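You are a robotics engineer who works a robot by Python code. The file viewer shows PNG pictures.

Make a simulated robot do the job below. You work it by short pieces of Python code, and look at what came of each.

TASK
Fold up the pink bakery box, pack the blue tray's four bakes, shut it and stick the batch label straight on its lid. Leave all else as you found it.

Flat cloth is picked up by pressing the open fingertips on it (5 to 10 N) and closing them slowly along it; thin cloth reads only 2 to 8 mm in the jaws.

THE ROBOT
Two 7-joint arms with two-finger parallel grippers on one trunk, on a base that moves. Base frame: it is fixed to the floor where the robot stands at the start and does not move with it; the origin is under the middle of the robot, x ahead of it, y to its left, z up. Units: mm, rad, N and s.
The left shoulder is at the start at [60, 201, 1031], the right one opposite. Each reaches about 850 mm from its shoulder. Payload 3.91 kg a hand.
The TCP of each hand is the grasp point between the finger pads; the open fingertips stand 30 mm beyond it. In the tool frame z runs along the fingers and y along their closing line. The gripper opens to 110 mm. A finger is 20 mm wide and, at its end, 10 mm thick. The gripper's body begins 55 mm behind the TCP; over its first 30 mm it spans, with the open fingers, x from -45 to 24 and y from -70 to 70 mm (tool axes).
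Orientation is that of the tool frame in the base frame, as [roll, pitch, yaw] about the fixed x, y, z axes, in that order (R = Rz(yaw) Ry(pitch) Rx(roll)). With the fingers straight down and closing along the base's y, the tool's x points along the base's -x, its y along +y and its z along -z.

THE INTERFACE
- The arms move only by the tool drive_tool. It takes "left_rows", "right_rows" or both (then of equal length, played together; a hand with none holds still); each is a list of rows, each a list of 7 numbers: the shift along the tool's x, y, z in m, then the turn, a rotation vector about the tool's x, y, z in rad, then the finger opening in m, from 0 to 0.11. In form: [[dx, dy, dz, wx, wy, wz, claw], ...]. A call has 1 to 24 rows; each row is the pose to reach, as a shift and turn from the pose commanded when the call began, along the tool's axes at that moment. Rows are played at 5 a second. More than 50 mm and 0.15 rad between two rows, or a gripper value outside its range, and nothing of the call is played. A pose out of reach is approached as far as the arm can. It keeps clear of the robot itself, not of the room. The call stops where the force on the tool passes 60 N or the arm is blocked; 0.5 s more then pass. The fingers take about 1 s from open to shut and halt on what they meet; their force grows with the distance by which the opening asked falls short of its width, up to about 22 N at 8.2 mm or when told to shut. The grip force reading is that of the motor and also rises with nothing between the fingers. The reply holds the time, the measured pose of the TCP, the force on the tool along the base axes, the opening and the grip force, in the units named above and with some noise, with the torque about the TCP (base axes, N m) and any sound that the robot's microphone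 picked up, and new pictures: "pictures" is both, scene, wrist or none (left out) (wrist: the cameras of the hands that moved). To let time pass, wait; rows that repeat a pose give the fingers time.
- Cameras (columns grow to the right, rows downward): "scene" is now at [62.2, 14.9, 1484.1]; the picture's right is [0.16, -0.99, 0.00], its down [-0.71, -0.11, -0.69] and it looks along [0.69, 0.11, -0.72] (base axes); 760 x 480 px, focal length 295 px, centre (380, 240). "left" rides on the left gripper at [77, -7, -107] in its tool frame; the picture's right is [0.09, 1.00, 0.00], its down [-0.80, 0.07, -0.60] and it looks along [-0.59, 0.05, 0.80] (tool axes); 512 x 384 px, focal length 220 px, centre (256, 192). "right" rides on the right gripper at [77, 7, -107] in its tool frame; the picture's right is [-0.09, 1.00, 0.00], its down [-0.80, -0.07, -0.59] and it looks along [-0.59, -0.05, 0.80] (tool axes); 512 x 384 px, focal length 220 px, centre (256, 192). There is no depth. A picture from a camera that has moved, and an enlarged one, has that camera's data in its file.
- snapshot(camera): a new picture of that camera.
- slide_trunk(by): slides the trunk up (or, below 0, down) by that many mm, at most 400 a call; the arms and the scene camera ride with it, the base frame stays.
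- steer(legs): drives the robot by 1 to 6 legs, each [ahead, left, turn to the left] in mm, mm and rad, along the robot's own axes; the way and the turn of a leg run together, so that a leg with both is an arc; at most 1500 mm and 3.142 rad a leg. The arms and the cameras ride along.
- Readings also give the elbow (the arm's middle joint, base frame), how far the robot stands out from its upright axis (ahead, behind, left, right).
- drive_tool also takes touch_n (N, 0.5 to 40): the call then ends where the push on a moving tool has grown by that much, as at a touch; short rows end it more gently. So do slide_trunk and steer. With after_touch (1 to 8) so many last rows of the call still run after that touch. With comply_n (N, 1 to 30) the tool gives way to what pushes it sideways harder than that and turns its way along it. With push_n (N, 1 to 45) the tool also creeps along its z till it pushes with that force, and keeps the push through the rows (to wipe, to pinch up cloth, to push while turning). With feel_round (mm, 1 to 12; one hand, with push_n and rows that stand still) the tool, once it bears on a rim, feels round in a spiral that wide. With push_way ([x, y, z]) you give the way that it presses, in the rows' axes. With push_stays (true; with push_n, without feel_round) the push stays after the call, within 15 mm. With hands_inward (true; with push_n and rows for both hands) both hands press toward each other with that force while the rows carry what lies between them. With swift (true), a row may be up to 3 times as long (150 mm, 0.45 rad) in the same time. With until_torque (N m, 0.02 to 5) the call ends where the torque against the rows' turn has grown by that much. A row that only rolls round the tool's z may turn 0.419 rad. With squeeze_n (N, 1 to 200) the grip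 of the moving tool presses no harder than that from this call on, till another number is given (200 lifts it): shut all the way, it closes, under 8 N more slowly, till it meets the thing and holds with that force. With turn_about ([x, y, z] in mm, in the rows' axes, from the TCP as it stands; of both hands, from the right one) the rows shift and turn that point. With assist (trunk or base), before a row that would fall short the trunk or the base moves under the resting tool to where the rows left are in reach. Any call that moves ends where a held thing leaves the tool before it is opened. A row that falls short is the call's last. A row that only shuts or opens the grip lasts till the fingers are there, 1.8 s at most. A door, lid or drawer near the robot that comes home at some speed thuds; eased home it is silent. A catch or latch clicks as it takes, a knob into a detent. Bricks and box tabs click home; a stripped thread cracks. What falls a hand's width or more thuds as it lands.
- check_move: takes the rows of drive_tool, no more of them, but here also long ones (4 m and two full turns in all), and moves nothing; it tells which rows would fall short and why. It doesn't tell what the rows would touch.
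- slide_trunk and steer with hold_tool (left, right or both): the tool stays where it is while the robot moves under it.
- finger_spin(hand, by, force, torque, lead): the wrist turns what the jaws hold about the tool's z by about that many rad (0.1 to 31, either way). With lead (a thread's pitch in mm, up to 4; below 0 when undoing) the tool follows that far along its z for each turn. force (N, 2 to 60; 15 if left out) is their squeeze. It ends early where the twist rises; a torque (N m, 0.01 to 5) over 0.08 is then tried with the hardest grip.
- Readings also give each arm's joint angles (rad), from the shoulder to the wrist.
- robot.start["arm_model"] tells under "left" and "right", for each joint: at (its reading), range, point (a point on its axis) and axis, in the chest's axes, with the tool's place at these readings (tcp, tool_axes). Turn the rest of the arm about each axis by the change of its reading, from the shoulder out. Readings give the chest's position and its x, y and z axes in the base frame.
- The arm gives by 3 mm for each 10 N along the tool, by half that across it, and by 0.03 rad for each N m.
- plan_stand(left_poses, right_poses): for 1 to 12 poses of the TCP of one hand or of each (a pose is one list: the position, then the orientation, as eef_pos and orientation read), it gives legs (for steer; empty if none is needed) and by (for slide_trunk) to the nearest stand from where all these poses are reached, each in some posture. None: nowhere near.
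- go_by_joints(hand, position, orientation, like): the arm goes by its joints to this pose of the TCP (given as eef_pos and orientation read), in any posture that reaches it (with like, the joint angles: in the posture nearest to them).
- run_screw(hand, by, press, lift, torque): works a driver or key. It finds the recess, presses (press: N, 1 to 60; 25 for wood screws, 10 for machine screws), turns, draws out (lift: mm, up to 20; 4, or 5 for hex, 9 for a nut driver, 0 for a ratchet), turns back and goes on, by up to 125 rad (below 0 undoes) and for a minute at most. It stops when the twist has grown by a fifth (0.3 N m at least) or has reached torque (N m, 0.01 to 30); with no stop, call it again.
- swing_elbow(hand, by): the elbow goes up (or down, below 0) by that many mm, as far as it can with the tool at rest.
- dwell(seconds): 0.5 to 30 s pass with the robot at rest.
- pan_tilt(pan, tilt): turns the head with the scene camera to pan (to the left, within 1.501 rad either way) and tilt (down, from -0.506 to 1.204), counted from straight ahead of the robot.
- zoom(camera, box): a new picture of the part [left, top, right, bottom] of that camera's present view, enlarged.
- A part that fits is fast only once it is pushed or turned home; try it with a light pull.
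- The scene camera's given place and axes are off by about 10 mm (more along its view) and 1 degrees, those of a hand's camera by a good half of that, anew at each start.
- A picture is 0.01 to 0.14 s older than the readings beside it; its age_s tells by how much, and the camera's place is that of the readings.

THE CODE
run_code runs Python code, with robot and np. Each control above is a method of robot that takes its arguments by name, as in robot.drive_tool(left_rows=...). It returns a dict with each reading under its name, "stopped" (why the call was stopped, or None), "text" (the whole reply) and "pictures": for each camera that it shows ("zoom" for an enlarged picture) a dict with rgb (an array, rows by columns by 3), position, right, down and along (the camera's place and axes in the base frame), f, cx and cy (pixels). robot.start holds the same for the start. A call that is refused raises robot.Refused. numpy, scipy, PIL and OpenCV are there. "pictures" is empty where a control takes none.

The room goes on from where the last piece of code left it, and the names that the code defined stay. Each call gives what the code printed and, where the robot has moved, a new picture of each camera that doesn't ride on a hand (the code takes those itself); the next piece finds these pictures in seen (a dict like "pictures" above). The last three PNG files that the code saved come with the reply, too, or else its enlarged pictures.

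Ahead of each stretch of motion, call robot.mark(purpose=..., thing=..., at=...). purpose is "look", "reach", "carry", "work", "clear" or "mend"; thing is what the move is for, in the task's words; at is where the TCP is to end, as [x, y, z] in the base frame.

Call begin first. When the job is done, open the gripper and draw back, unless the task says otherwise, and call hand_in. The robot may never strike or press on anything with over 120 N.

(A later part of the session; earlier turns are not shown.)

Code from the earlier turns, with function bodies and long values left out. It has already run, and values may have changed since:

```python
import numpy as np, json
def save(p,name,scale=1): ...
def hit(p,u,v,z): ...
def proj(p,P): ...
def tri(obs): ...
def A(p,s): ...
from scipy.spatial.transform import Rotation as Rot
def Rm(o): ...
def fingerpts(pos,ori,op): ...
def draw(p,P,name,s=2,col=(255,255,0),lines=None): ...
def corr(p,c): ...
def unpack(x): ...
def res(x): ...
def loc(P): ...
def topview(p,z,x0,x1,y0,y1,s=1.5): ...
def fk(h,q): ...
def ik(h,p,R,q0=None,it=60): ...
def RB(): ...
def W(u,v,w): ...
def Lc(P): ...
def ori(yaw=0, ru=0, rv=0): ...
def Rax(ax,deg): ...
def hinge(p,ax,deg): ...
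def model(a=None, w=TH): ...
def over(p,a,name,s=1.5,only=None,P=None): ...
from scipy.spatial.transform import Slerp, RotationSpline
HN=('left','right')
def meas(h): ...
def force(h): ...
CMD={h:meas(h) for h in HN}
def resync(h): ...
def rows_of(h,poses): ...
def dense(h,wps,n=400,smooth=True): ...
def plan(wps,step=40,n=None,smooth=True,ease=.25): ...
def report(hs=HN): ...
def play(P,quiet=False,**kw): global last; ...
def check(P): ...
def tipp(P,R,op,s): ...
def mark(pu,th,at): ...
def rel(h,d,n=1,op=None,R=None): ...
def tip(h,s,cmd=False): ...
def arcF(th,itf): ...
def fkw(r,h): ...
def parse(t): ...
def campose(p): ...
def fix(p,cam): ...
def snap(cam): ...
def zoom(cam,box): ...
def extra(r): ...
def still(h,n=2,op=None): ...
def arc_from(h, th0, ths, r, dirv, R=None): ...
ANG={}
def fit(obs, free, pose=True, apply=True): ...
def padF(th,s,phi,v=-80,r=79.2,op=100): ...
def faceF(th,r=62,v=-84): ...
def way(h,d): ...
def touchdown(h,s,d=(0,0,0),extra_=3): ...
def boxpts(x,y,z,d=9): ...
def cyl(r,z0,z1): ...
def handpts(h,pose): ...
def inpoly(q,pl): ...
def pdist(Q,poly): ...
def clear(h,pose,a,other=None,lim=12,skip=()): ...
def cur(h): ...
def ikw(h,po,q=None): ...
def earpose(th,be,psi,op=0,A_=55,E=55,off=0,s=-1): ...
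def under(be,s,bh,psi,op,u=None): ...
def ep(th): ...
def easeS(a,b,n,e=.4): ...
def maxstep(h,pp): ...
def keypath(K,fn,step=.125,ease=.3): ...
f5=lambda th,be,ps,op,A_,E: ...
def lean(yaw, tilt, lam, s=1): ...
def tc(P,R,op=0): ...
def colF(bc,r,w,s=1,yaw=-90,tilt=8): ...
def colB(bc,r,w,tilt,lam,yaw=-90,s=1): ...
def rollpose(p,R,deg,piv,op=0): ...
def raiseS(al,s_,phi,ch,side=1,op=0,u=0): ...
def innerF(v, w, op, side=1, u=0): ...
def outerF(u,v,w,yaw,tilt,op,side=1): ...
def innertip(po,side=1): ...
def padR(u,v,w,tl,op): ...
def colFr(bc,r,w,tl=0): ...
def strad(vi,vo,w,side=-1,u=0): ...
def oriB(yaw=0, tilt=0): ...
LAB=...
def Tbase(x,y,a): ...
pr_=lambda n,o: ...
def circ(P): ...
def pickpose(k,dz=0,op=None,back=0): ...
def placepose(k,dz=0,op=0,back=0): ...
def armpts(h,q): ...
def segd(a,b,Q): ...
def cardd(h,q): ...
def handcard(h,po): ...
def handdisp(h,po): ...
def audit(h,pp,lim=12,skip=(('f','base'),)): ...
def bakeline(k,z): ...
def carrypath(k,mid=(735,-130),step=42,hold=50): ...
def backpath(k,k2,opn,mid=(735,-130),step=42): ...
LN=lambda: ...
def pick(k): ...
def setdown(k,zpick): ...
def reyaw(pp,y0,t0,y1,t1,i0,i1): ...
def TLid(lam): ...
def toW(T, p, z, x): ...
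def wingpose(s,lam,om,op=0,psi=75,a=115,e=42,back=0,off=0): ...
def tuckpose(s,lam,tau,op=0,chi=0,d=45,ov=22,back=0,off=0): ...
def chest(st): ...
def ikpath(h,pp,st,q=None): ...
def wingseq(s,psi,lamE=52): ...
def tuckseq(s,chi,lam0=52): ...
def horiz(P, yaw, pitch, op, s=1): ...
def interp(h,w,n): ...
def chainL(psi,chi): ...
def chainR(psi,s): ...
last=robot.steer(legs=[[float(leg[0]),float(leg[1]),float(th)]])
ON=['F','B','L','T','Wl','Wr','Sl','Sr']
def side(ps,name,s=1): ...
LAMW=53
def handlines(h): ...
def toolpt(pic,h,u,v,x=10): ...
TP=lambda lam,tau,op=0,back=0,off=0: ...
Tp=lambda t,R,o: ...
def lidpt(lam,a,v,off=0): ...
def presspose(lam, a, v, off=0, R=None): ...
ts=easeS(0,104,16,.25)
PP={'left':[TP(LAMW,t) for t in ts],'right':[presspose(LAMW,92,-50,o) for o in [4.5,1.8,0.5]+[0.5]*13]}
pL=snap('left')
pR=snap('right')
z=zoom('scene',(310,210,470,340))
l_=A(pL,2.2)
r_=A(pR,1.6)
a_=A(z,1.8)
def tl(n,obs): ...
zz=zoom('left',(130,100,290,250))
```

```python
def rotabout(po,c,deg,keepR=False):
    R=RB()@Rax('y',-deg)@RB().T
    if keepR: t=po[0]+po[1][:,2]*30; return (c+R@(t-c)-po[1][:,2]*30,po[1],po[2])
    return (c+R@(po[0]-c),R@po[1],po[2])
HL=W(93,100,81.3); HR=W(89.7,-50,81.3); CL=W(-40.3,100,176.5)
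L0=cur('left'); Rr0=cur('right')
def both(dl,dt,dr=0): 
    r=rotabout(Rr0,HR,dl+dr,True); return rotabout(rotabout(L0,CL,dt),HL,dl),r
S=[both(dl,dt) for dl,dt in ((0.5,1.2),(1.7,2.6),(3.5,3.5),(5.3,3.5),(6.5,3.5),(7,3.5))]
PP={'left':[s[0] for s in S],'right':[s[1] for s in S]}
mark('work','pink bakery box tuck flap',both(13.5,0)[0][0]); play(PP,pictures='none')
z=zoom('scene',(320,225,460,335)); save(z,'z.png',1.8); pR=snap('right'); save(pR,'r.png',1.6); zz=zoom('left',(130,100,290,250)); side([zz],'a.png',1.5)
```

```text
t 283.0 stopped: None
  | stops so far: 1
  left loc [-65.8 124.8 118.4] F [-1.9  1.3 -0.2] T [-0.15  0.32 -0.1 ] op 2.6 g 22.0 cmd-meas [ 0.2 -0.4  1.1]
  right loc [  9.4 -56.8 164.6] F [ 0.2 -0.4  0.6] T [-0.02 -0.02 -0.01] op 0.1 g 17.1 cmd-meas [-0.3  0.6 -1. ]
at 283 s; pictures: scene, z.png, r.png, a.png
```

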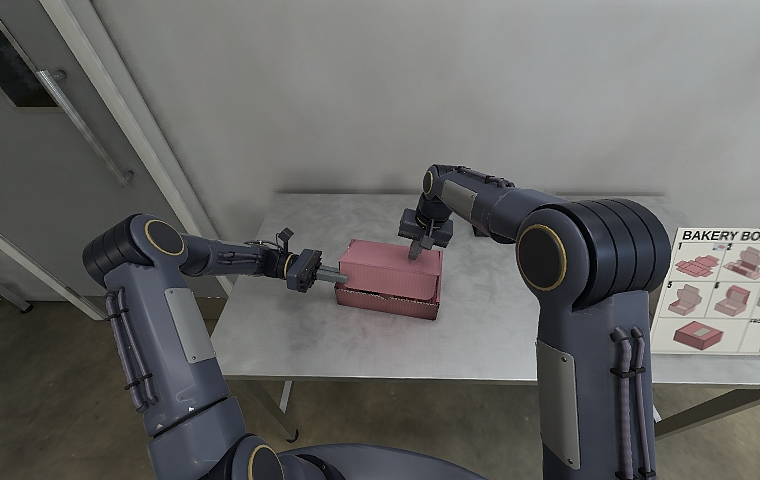

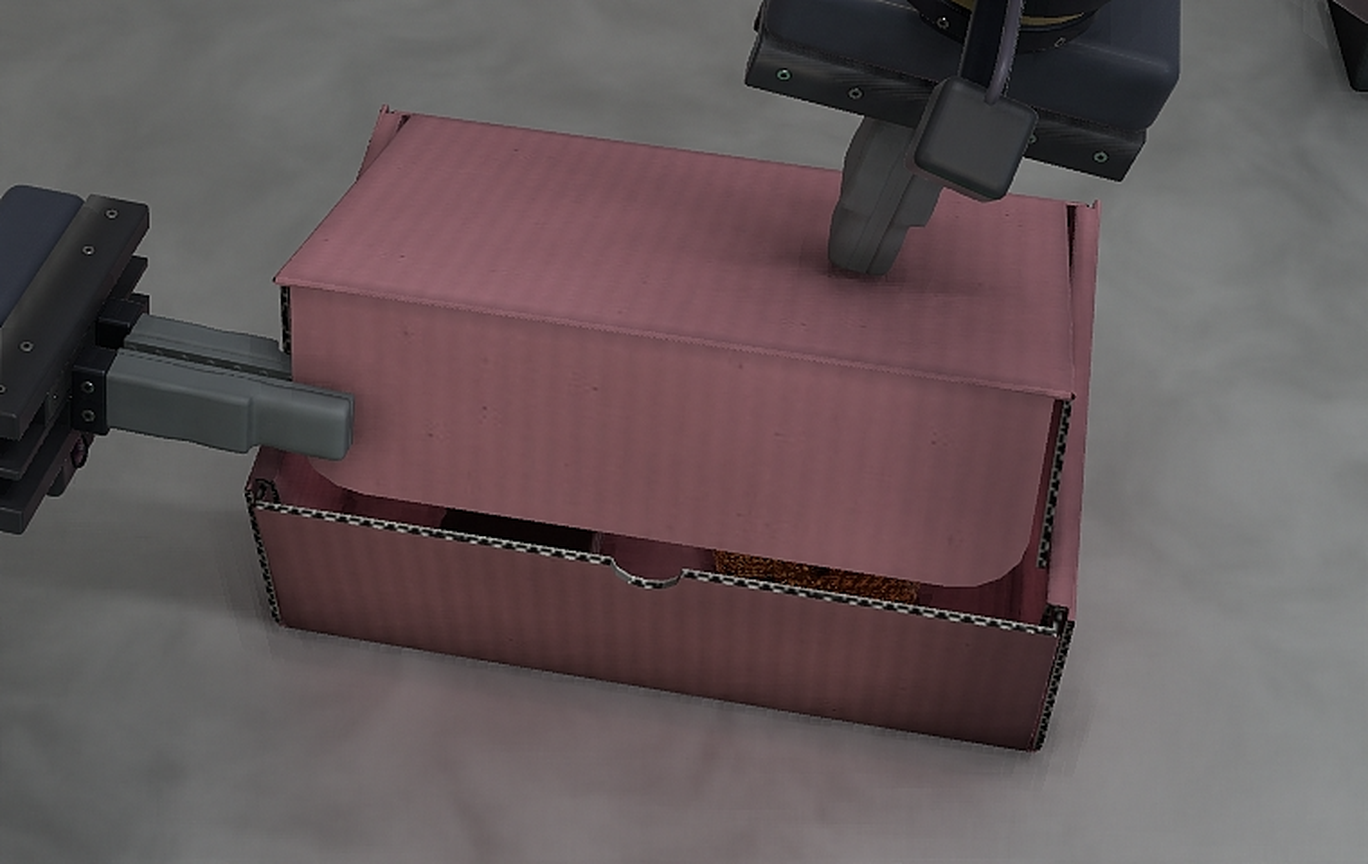

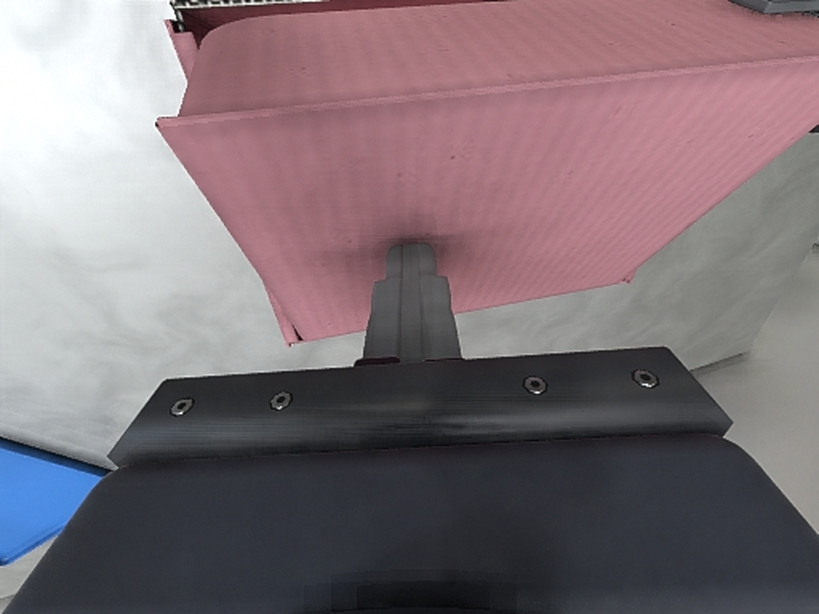

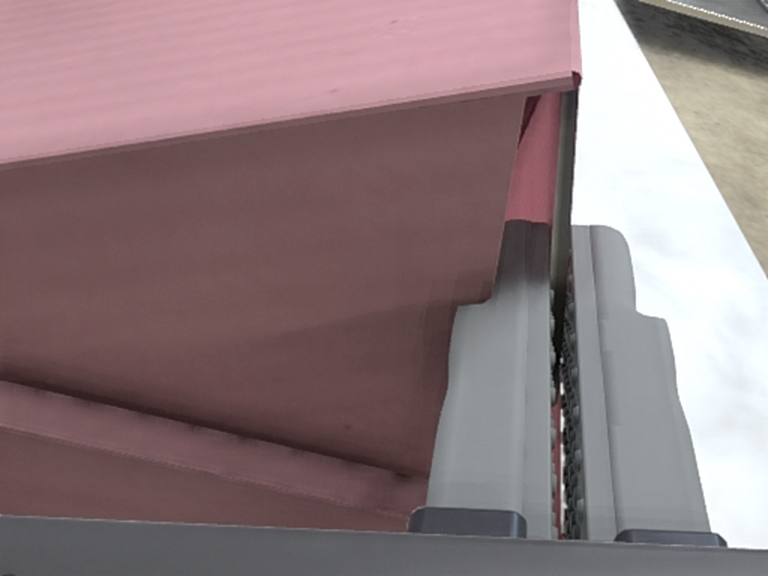

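```python
S=[both(dl,dt,dr) for dl,dt,dr in ((8.3,3.5,.1),(10.2,3.5,.3),(12,3,.5),(13.2,.5,.6),(13.6,-2,.6),(13.7,-3.5,.6))]
for s in S:
    H=handpts('left',(s[0][0],s[0][1],2.5)); f=np.r_[H['f+'],H['f-']]; f=f[(f[:,1]<133)]; print(f[:,2].min().round(1),end=' ')
PP={'left':[s[0] for s in S],'right':[s[1] for s in S]}
play(PP,pictures='none')
z=zoom('scene',(320,225,460,335)); save(z,'z.png',1.8); pR=snap('right'); save(pR,'r.png',1.6); zz=zoom('left',(130,100,290,250)); side([zz],'a.png',1.5)
```

```text
101.9 96.9 92.1 89.0 88.1 88.0 t 285.0 stopped: None
  | stops so far: 1
  left loc [-73.2 122.9 102. ] F [ 1.  -1.4  1.1] T [-0.2   0.04  0.04] op 2.3 g 21.4 cmd-meas [-0.8  1.5  0.3]
  right loc [  3.2 -55.7 153.1] F [ 0.4  0.5 -0.1] T [0.01 0.   0.02] op 0.1 g 17.8 cmd-meas [-0.2 -0.6  0.1]
at 285 s; pictures: scene, z.png, r.png, a.png
```

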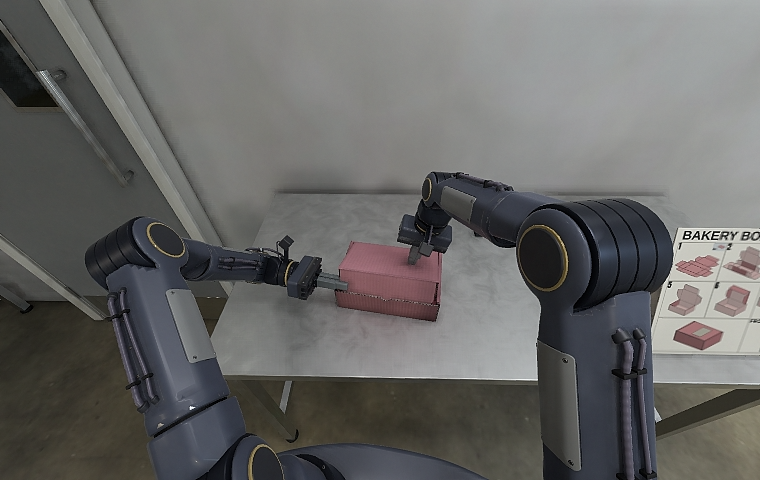

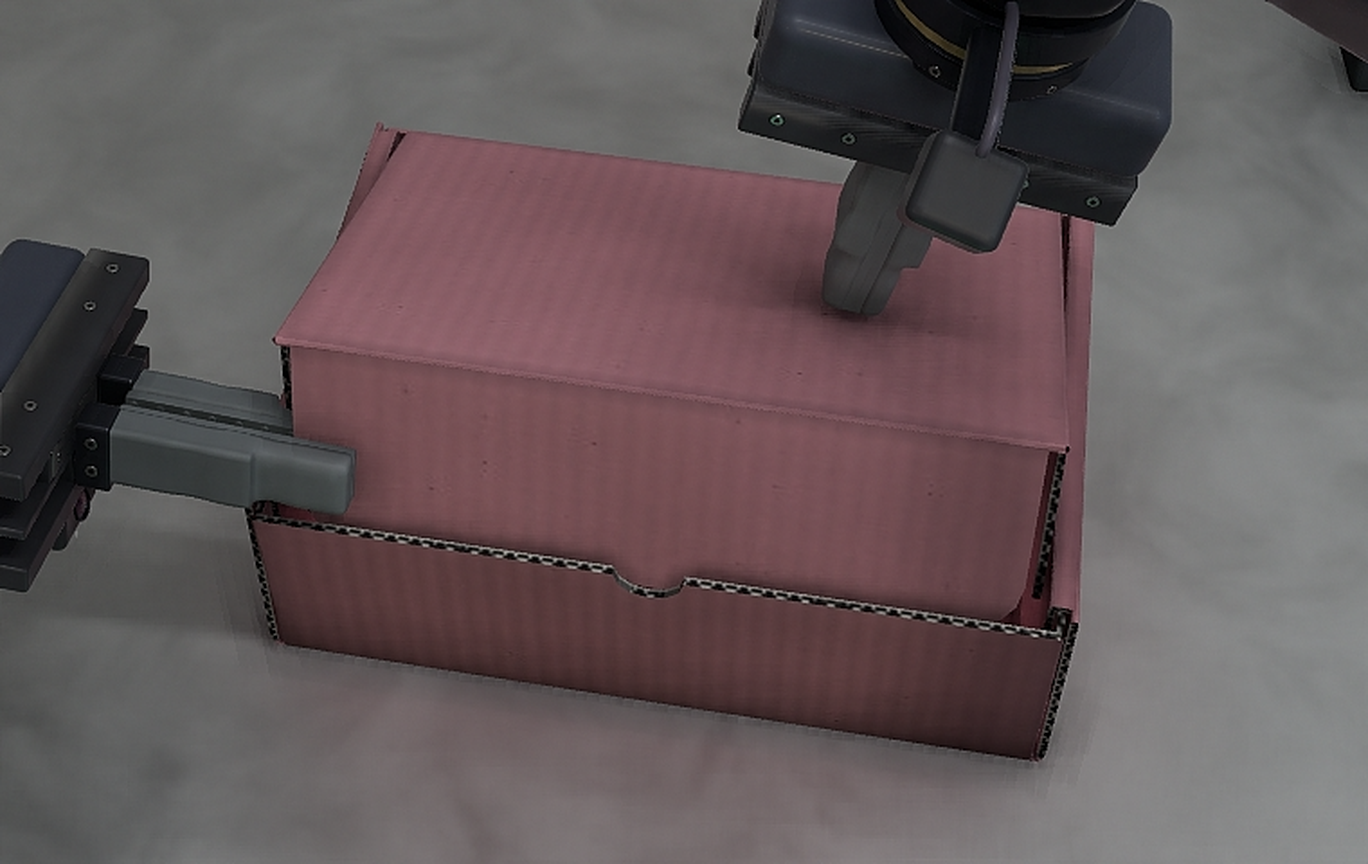

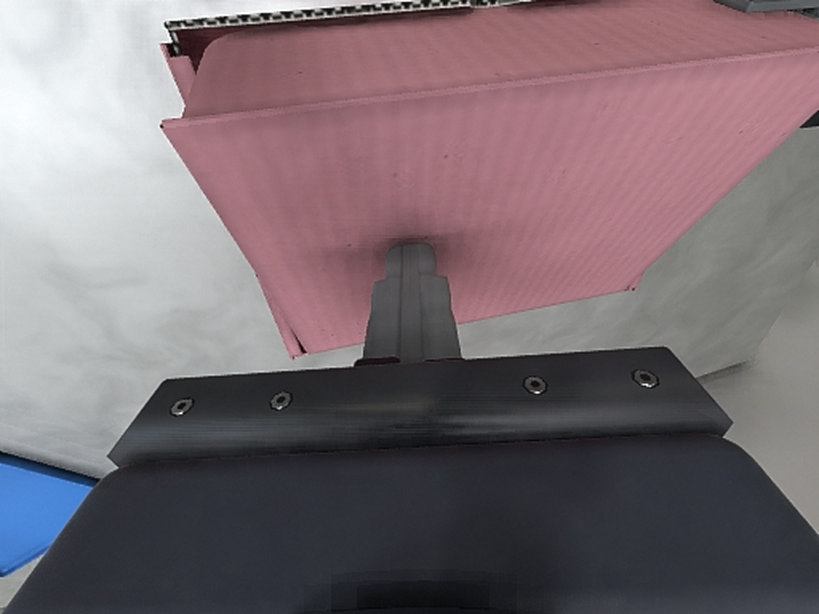

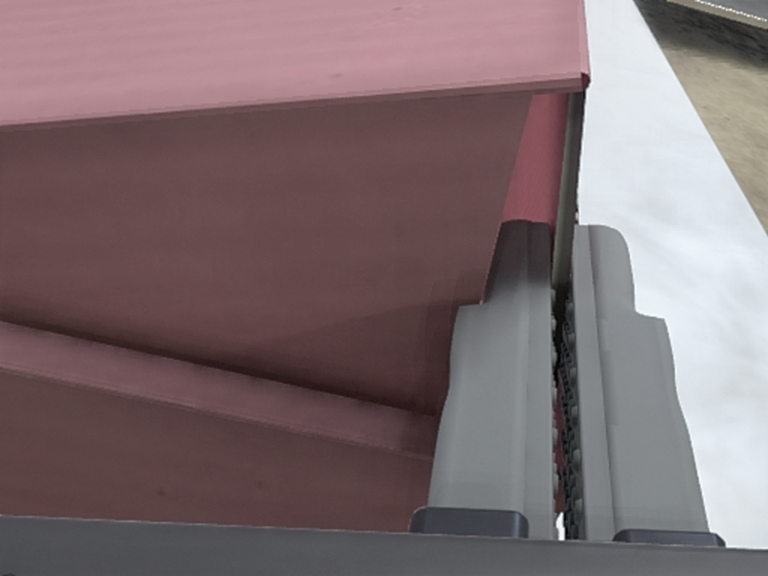

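```python
p0,R0=CMD['left']; pm=meas('left')[0]; r0=cur('right'); sh=RB()@[-0.3,-1.0,0.3]
nrm=RB()@np.array([-np.cos(np.radians(68)),0,-np.sin(np.radians(68))])
PP={'left':[(p0+sh,R0,8),(p0+sh,R0,8),(p0+sh-R0[:,2]*8,R0,8),(p0+sh-R0[:,2]*24,R0,8),(p0+sh-R0[:,2]*38,R0,8)],'right':[(r0[0]+nrm*1.2,r0[1],0)]*5}
mark('clear','pink bakery box tuck flap',PP['left'][-1][0]); play(PP,pictures='none')
z=zoom('scene',(320,225,460,335)); save(z,'z.png',1.8); pR=snap('right'); save(pR,'r.png',1.6); pL=snap('left'); save(pL,'l.png',1.6)
```

```text
t 287.1 stopped: None
  | stops so far: 1
  left loc [-73.2 161.2 104.9] F [-0.5 -0.8  0. ] T [ 0.01 -0.01 -0.02] op 8.2 g 0.0 cmd-meas [-0.4 -0.   0.3]
  right loc [  2.1 -55.5 154.2] F [-0.5  0.4  2.3] T [ 0.02  0.04 -0.02] op 0.1 g 17.5 cmd-meas [ 0.5 -0.8 -2.1]
at 287 s; pictures: scene, z.png, r.png, l.png
```

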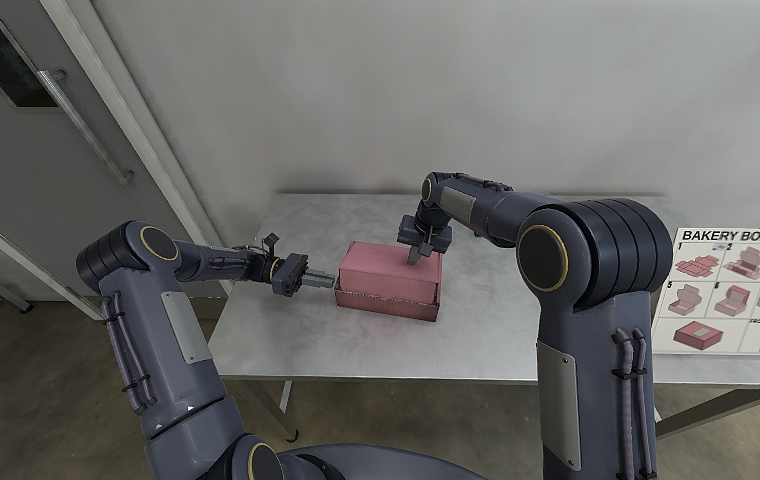

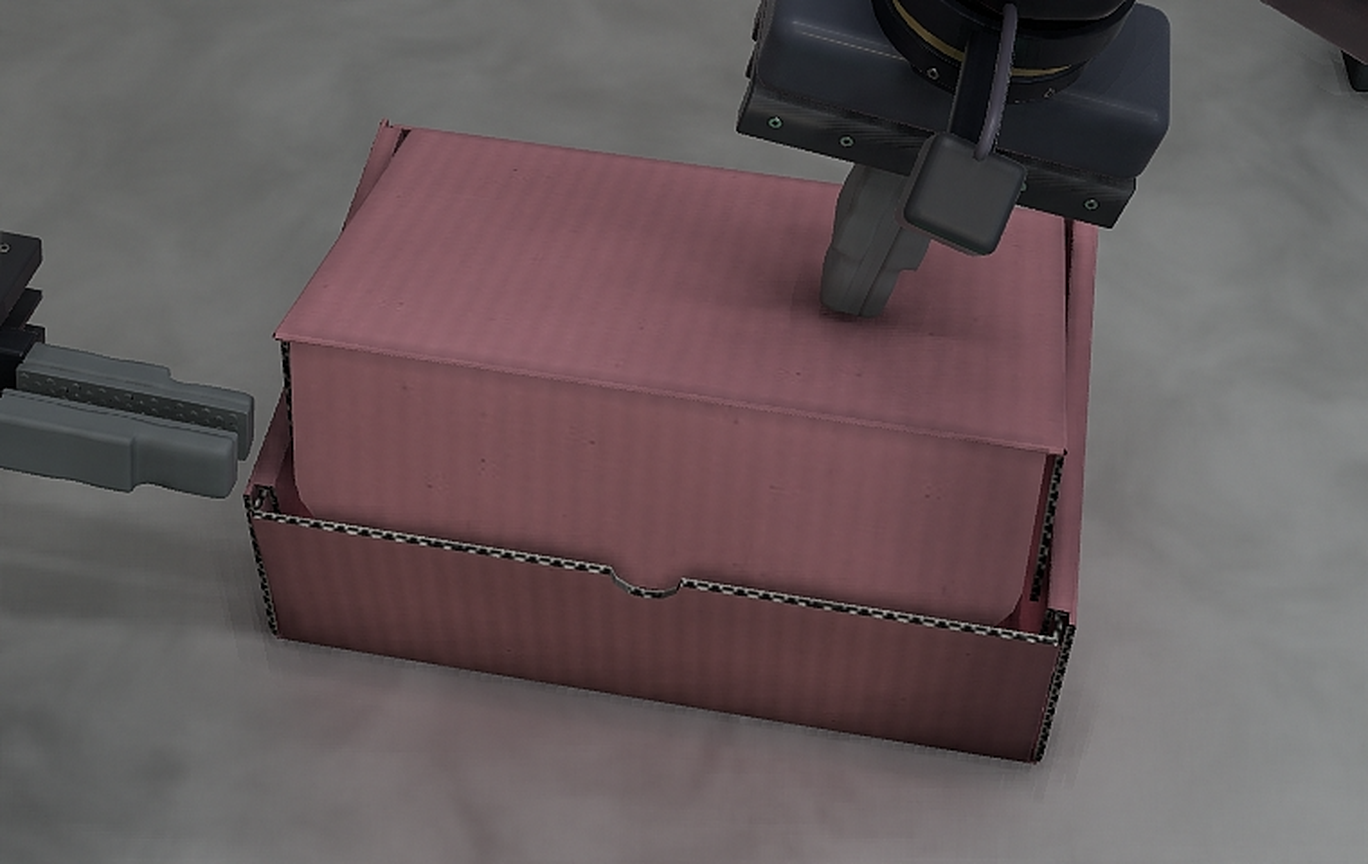

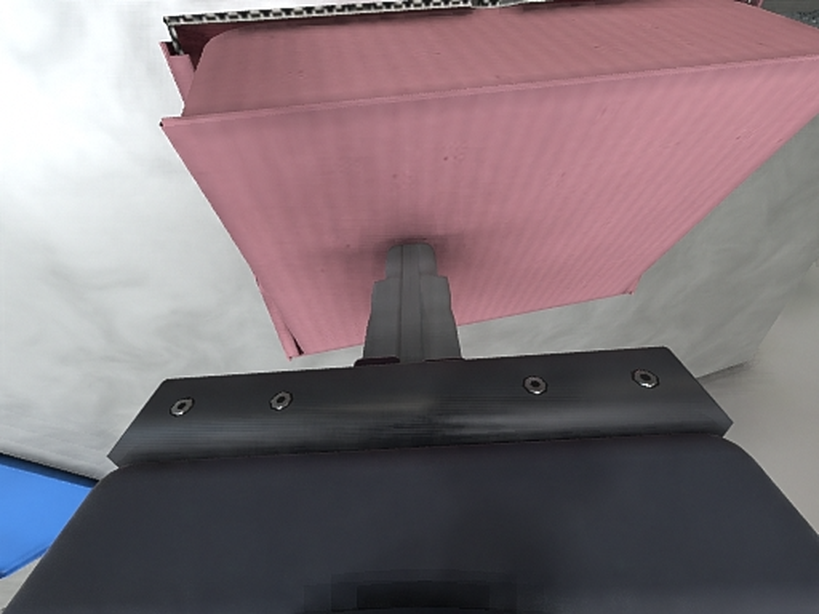

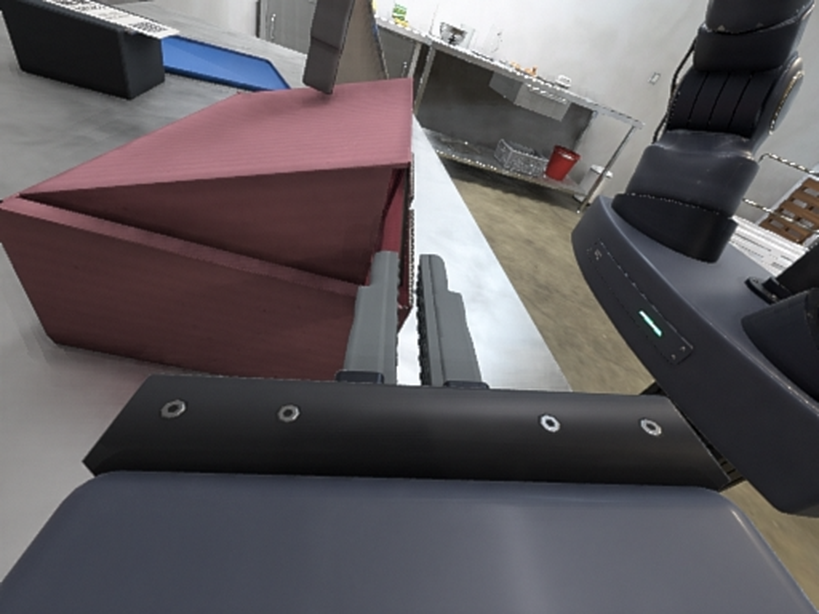

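```python
p0,R0=CMD['right']; t0=Lc(p0+R0[:,2]*30); print(t0)
xs=easeS(0,1,8,.3); pts=[(t0[0]-7.5*(1-(1-x)**2),t0[1],t0[2]+(85.5-t0[2])*x) for x in xs]
PP={'right':[tc(q,R0,0) for q in pts]}
mark('work','pink bakery box lid',PP['right'][-1][0]); play(PP,pictures='none'); print(tip('right',0))
z=zoom('scene',(320,225,460,335)); save(z,'z.png',1.8); pL=snap('left'); save(pL,'l.png',1.6)
```

```text
[  4.631 -50.    122.841]
t 289.0 stopped: None
  | stops so far: 1
  right loc [ -4.7 -56.  116.9] F [1.7 0.4 3.1] T [-0.01 -0.01 -0.01] op 0.1 g 17.1 cmd-meas [-0.2 -0.3 -2.1]
[ -2.754 -49.711  87.624]
at 289 s; pictures: scene, z.png, l.png
```

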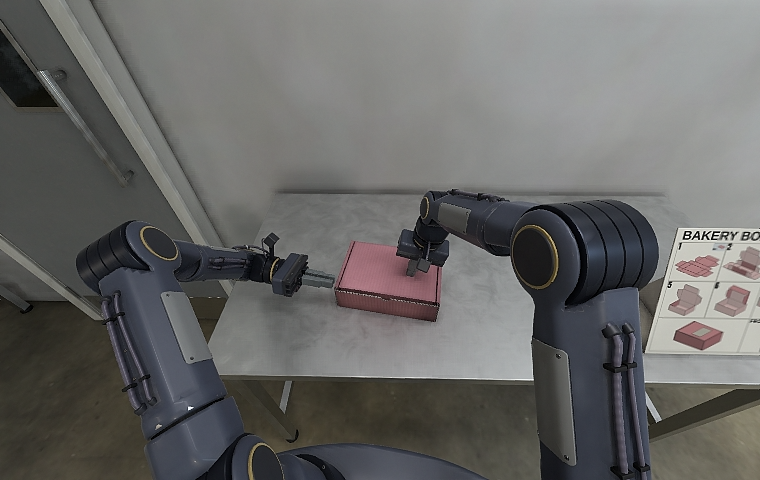

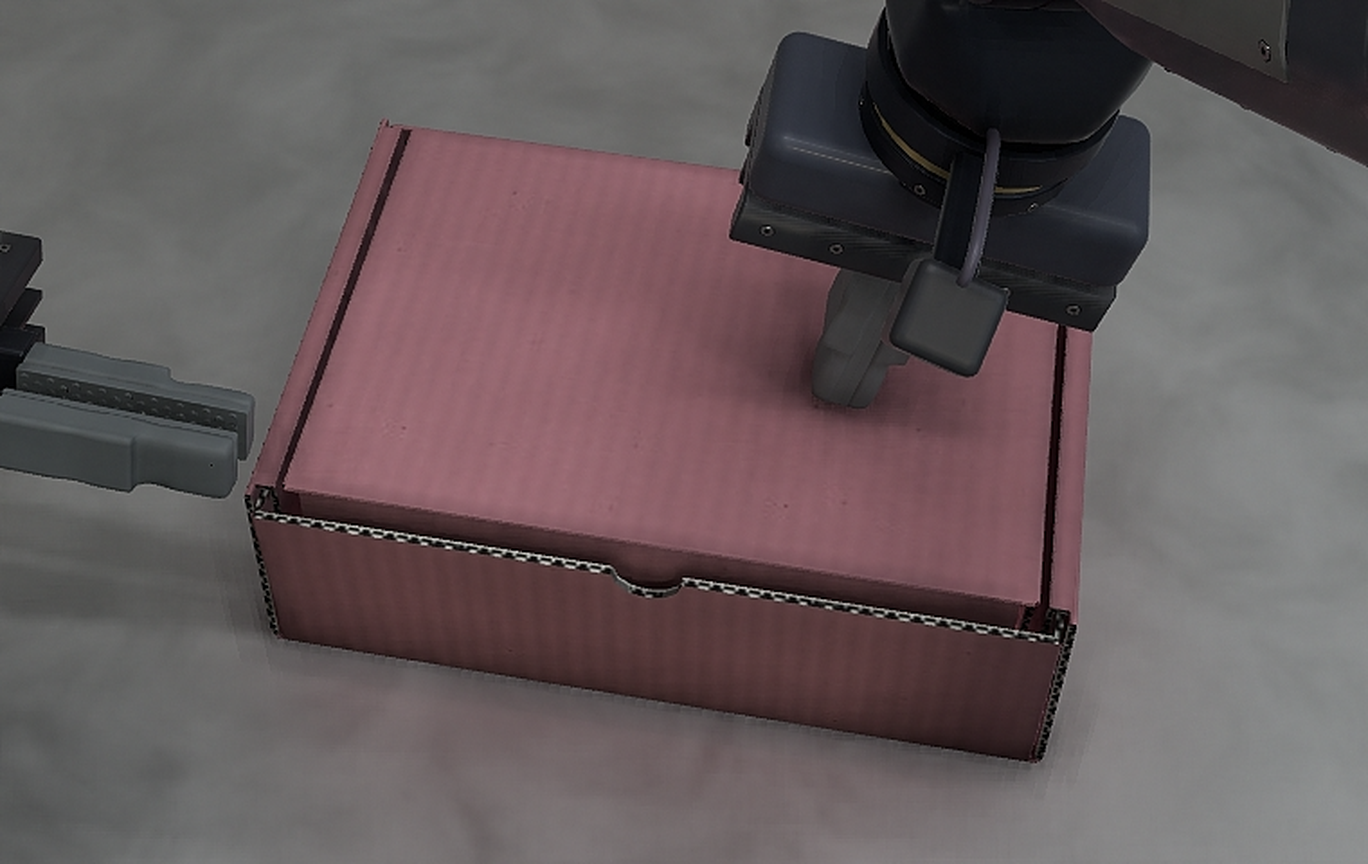

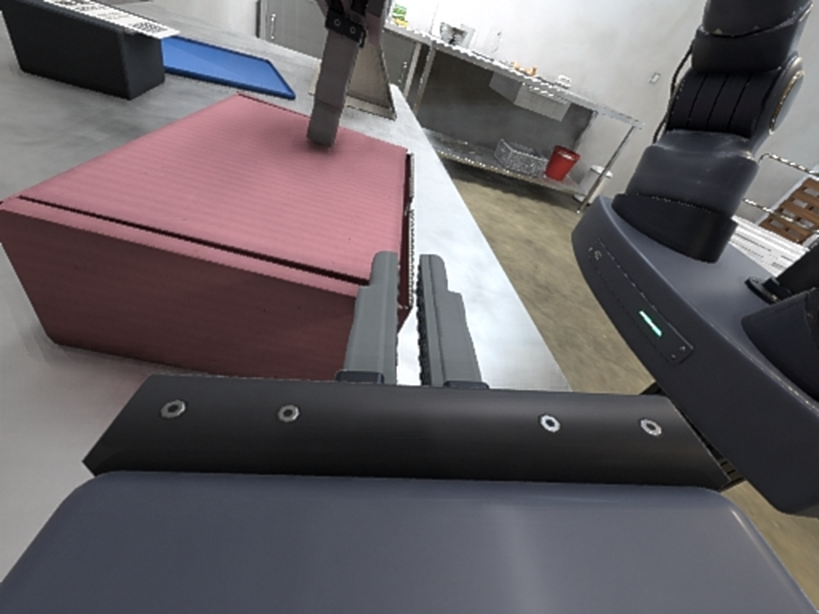

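```python
play({'right':still('right',10)},push_n=12,push_way=way('right',(0,0,-1)),pictures='none'); print(tip('right',0))
z=zoom('scene',(320,225,460,335)); save(z,'z.png',1.8); zz=zoom('left',(0,40,280,250)); save(zz,'l.png',2)
```

```text
t 291.3 stopped: None
  | left_mean force: [-0.06, -0.16, 0.14]
  | right_mean force: [-1.17, 0.05, 9.22]
  | stops so far: 1
  right loc [ -6.5 -55.7 111.4] F [-1.9 -1.4 12.1] T [-0.06  0.05  0.02] op 0.1 g 16.8 cmd-meas [ 0.4  0.6 -3.6]
[ -4.512 -49.491  82.124]
at 291 s; pictures: scene, z.png, l.png
```

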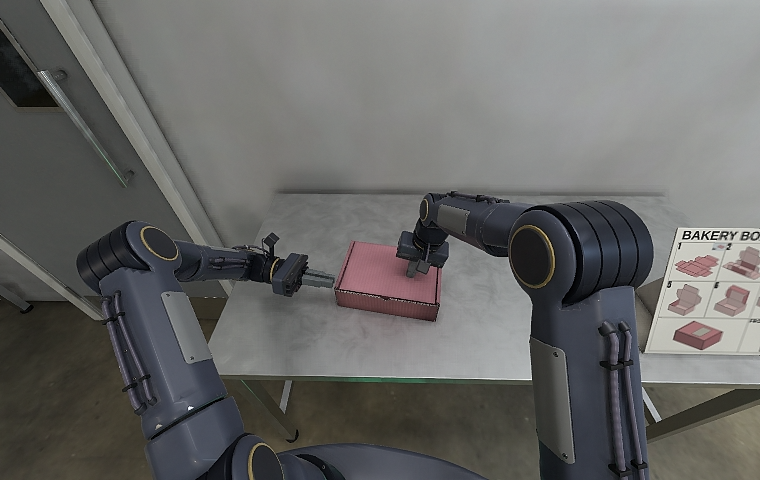

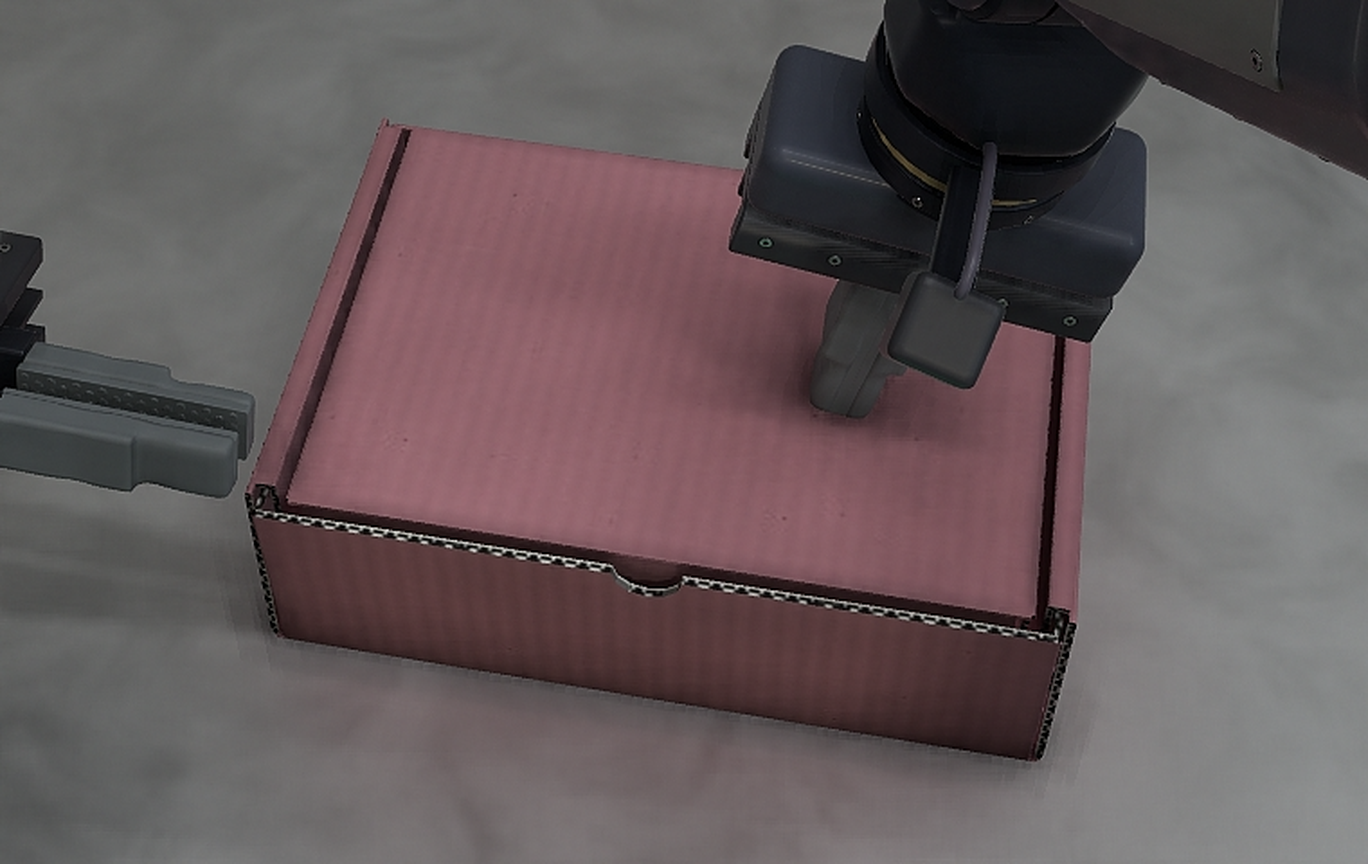

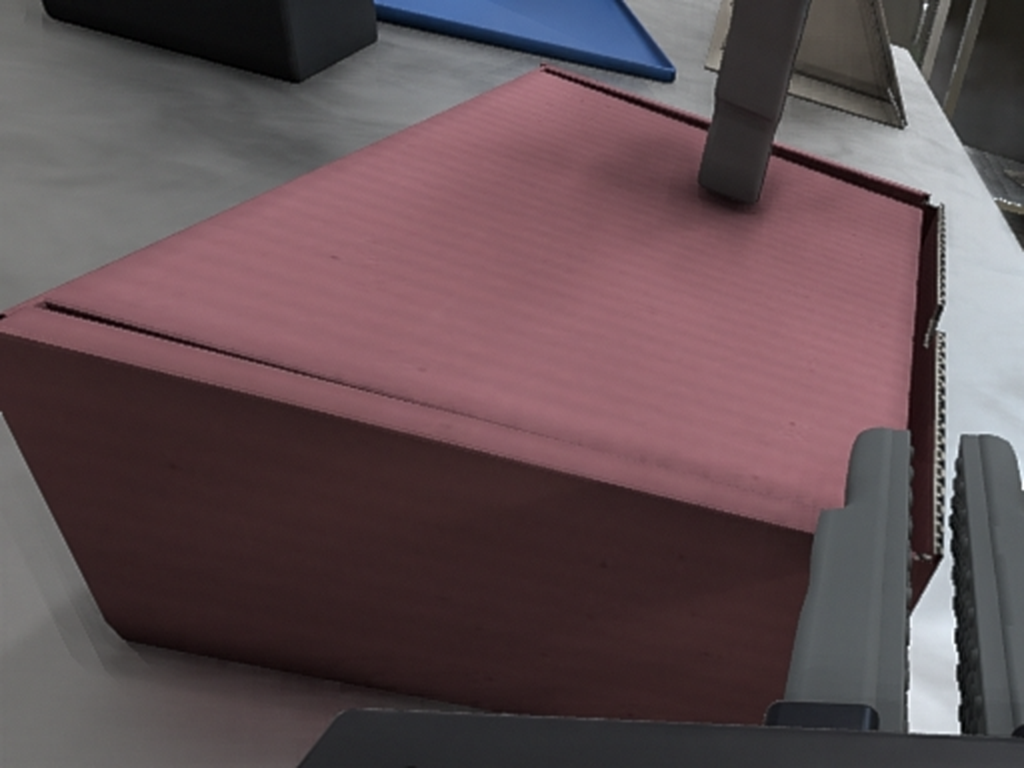

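```python
ANG.update(L=91,T=86,Wl=89,Wr=89)
LY=-1.66; LPITCH=6; LE=np.array([846.6,-71.7,874.6]); ldir=Rax('z',LY)@[1.,0,0]
def labpose(ov,op,dz=0): 
    z_=Rax('z',LY)@Rax('y',LPITCH)@[1.,0,0]; return horiz(LE+ldir*10+z_*(ov-10)+[0,0,dz],LY,LPITCH,op,1)
resync('right'); p0,R0=CMD['right']; t0=meas('right')[0]+R0[:,2]*30
g=labpose(-28,26); sl=Slerp([0,1],Rot.from_matrix([R0,g[1]]))
wR=[Tp(t0+[0,0,14],R0,0),Tp(t0+RB()@[5,-30,50],sl(.08).as_matrix(),0),Tp(W(70,-200,135),sl(.5).as_matrix(),12),Tp(g[0]+g[1][:,2]*(30-40)+[0,8,10],sl(.95).as_matrix(),26),g]
q=np.array(last['left_joint angles'])
for R_ in (ori(90,-8,0),ori(90,-20,0),ori(60,-8,0),ori(120,-8,0),ori(90,0,0)):
    pp=plan({'left':[tc((-60,150,125),CMD['left'][1],8),tc((45,70,135),R_,0),tc((45,0,85),R_,0),tc((-45,0,85),R_,0)]},n=24)['left']
    qq=q; E=0; Q=[]
    for po in pp: qq,e,er,_=ikw('left',po,qq); E=max(E,e+300*er); Q.append(qq)
    print(round(E,1),np.array(Q)[[12,18,-1]].round(2).tolist()); check({'left':pp})
PP=plan({'right':wR},n=22); audit('right',PP['right'],lim=12); check(PP); print(min(min(v[:,2].min() for v in handpts('right',po).values()) for po in PP['right']))
```

```text
0.0 [[-0.08, 0.8, -0.28, 1.12, -2.81, -1.31, -1.76], [-0.51, 1.02, -0.65, 1.09, -2.78, -1.19, -1.59], [-0.7, 0.84, -0.67, 1.54, -2.8, -0.95, -1.59]]
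24 rows; left hand would fall short: row 21, 22, 23, 24 (row 21: the arm would meet the other arm; short by 11.0 mm and 0.0 rad; the last pose is in reach with the trunk moved by 50.0 mm; with assist the robot looks for a place from which the rows are in reach)
0.0 [[0.04, 0.8, -0.13, 1.11, -2.8, -1.31, -1.78], [-0.33, 0.95, -0.41, 1.14, -2.78, -1.12, -1.65], [-0.44, 0.74, -0.42, 1.58, -2.79, -0.9, -1.68]]
24 rows; every row is in reach
0.0 [[-0.05, 0.84, -0.29, 1.04, -2.8, -1.42, -2.15], [-0.51, 1.02, -0.66, 1.09, -2.78, -1.2, -2.13], [-0.7, 0.84, -0.69, 1.54, -2.79, -0.96, -2.12]]
24 rows; left hand would fall short: row 20, 21, 22, 23, 24 (row 20: the arm would meet the other arm; short by 23.0 mm and 0.0 rad; another posture of the arm reaches the last pose; with assist the robot looks for a place from which the rows are in reach)
0.1 [[-0.07, 0.75, -0.26, 1.2, -2.81, -1.21, -1.36], [-0.51, 1.02, -0.65, 1.09, -2.78, -1.19, -1.07], [-0.7, 0.84, -0.68, 1.54, -2.8, -0.96, -1.07]]
24 rows; left hand would fall short: row 24 (row 24: the arm would meet the other arm; short by 17.0 mm and 0.0 rad; the last pose is in reach with the trunk moved by 50.0 mm; with assist the robot looks for a place from which the rows are in reach)
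0.0 [[-0.16, 0.81, -0.39, 1.13, -2.81, -1.31, -1.75], [-0.61, 1.09, -0.8, 1.05, -2.77, -1.24, -1.57], [-0.84, 0.94, -0.83, 1.51, -2.78, -1.01, -1.56]]
24 rows; left hand would fall short: row 21, 22, 23, 24 (row 21: the arm would meet the other arm; short by 10.0 mm and 0.0 rad; the last pose is in reach with the trunk moved by -150.0 mm; with assist the robot looks for a place from which the rows are in reach)
ik err 0 arm-card 216 hand-card 200 hand-disp 28 step [21.36  0.11]
22 rows; every row is in reach
31.16377484129805
at 291 s; pictures: scene
```

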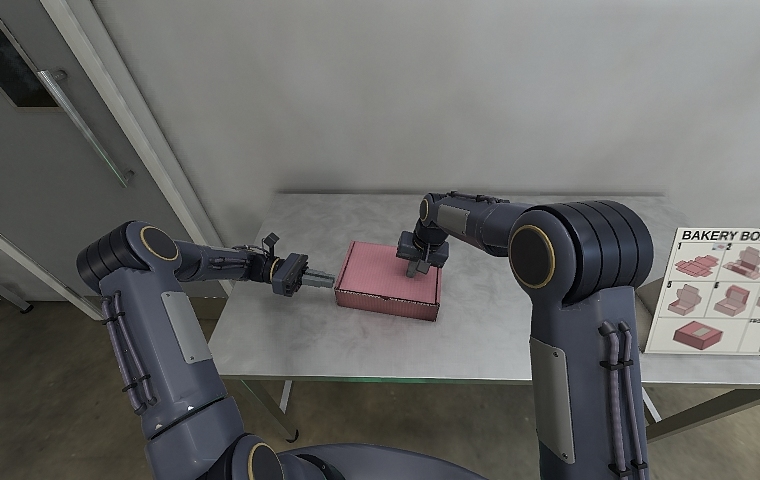

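```python
mark('reach','batch label',labpose(19,0)[0]); play(PP,pictures='none')
z=zoom('scene',(320,225,460,335)); save(z,'z.png',1.8); zz=zoom('left',(0,40,280,250)); save(zz,'l.png',1.5)
pR=snap('right'); LABL=[np.r_[np.array(LAB),np.array(LAB)[:1]]]; draw(pR,None,'r.png',2.2,lines=LABL); print(np.array(LAB),last['right_joint angles'],last['right_elbow'])
```

```text
t 296.2 stopped: None
  | stops so far: 1
  right loc [ 175.6 -316.2   80.3] F [-0.6  1.  -0.6] T [-0.01 -0.01  0.02] op 25.3 g 0.0 cmd-meas [-1.3  1.1  0.8]
Traceback (most recent call last):
  File "code137", line 3, in <module>
    pR=snap('right'); LABL=[np.r_[np.array(LAB),np.array(LAB)[:1]]]; draw(pR,None,'r.png',2.2,lines=LABL); print(np.array(LAB),last['right_joint angles'],last['right_elbow'])
                                  ~~~~~~~~^^^^^
ValueError: setting an array element with a sequence. The requested array has an inhomogeneous shape after 2 dimensions. The detected shape was (4, 2) + inhomogeneous part.
at 296 s; pictures: scene, z.png, l.png
```

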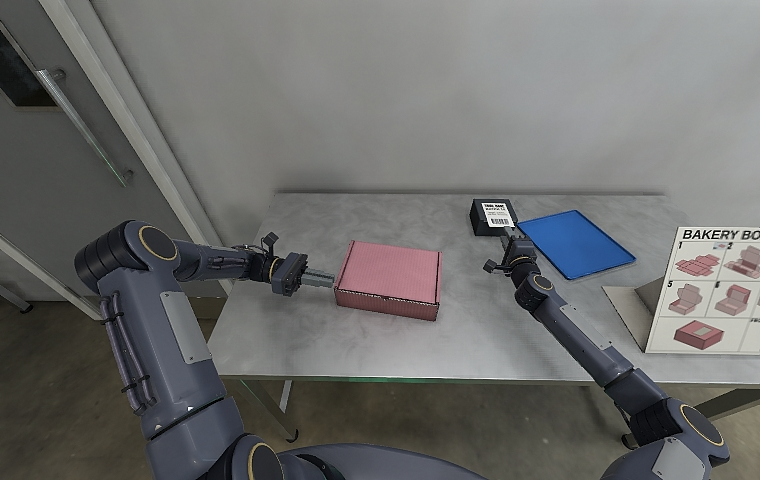

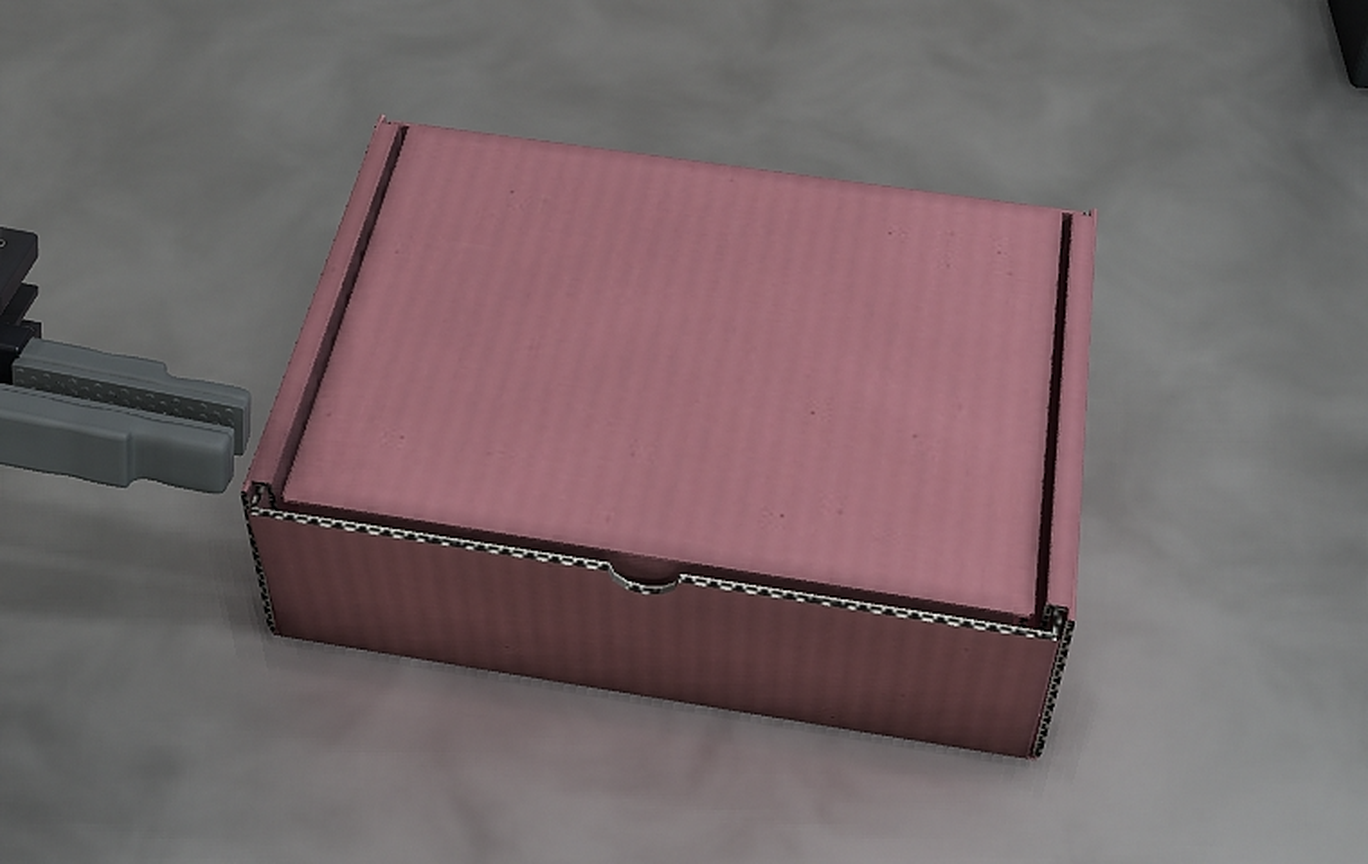

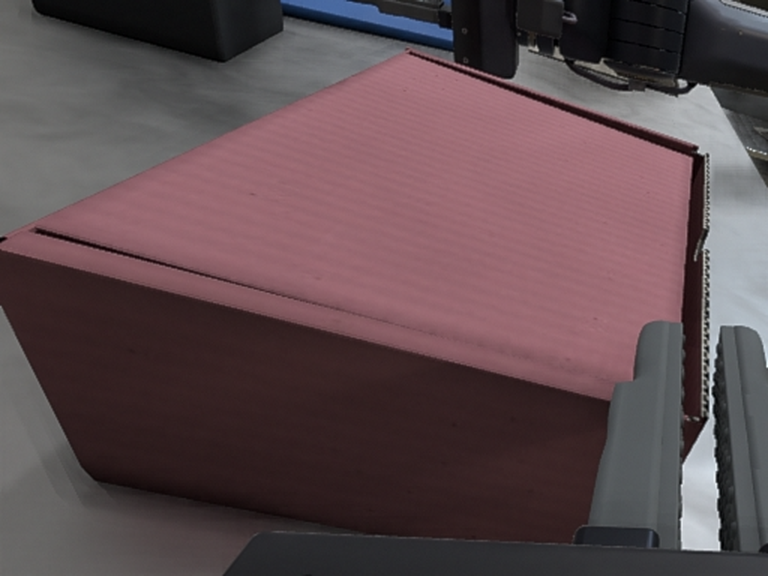

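```python
zShut=z
LABP=np.array([x[0] for x in LAB]); print(LABP.round(1),last['right_joint angles'],last['right_elbow'],cardd('right',last['right_joint angles']))
LABL=[np.r_[LABP,LABP[:1]]]; draw(pR,None,'r.png',2.2,lines=LABL)
zl=zoom('scene',(462,190,542,250)); draw(zl,None,'zl.png',1.7,lines=LABL+handlines('right'))
a_=A(zShut,1.8)
C=[Lc(hit(*a_(*q),800.6+w_)) for q,w_ in (((408,125),82.5),((1063,211),82.5),((1036,618),79),((283,500),79))]; print(np.round(C,1))
C2=[Lc(hit(*a_(*q),800.6+w_)) for q,w_ in (((379,121),82.5),((1097,213),82.5),((1074,621),82),((243,490),82),((274,633),1),((1034,757),1))]; print(np.round(C2,1))
```

```text
[[ 961.7  -37.1  875.1]
 [ 959.5 -112.8  875.4]
 [ 845.7 -109.6  874.1]
 [ 847.6  -33.8  874.3]] [0.93, 1.674, 1.388, 1.468, -0.155, -0.466, -0.206] [300.6, -197.0, 907.0] 214
[[  90.6  116.7   82.5]
 [  86.3 -119.3   82.5]
 [ -80.3 -116.8   79. ]
 [ -75.7  118.1   79. ]]
[[  90.9  127.6   82.5]
 [  87.3 -131.    82.5]
 [ -81.6 -127.7   82. ]
 [ -76.1  130.7   82. ]
 [ -75.9  129.6    1. ]
 [ -80.4 -125.7    1. ]]
at 296 s; pictures: r.png, zl.png
```

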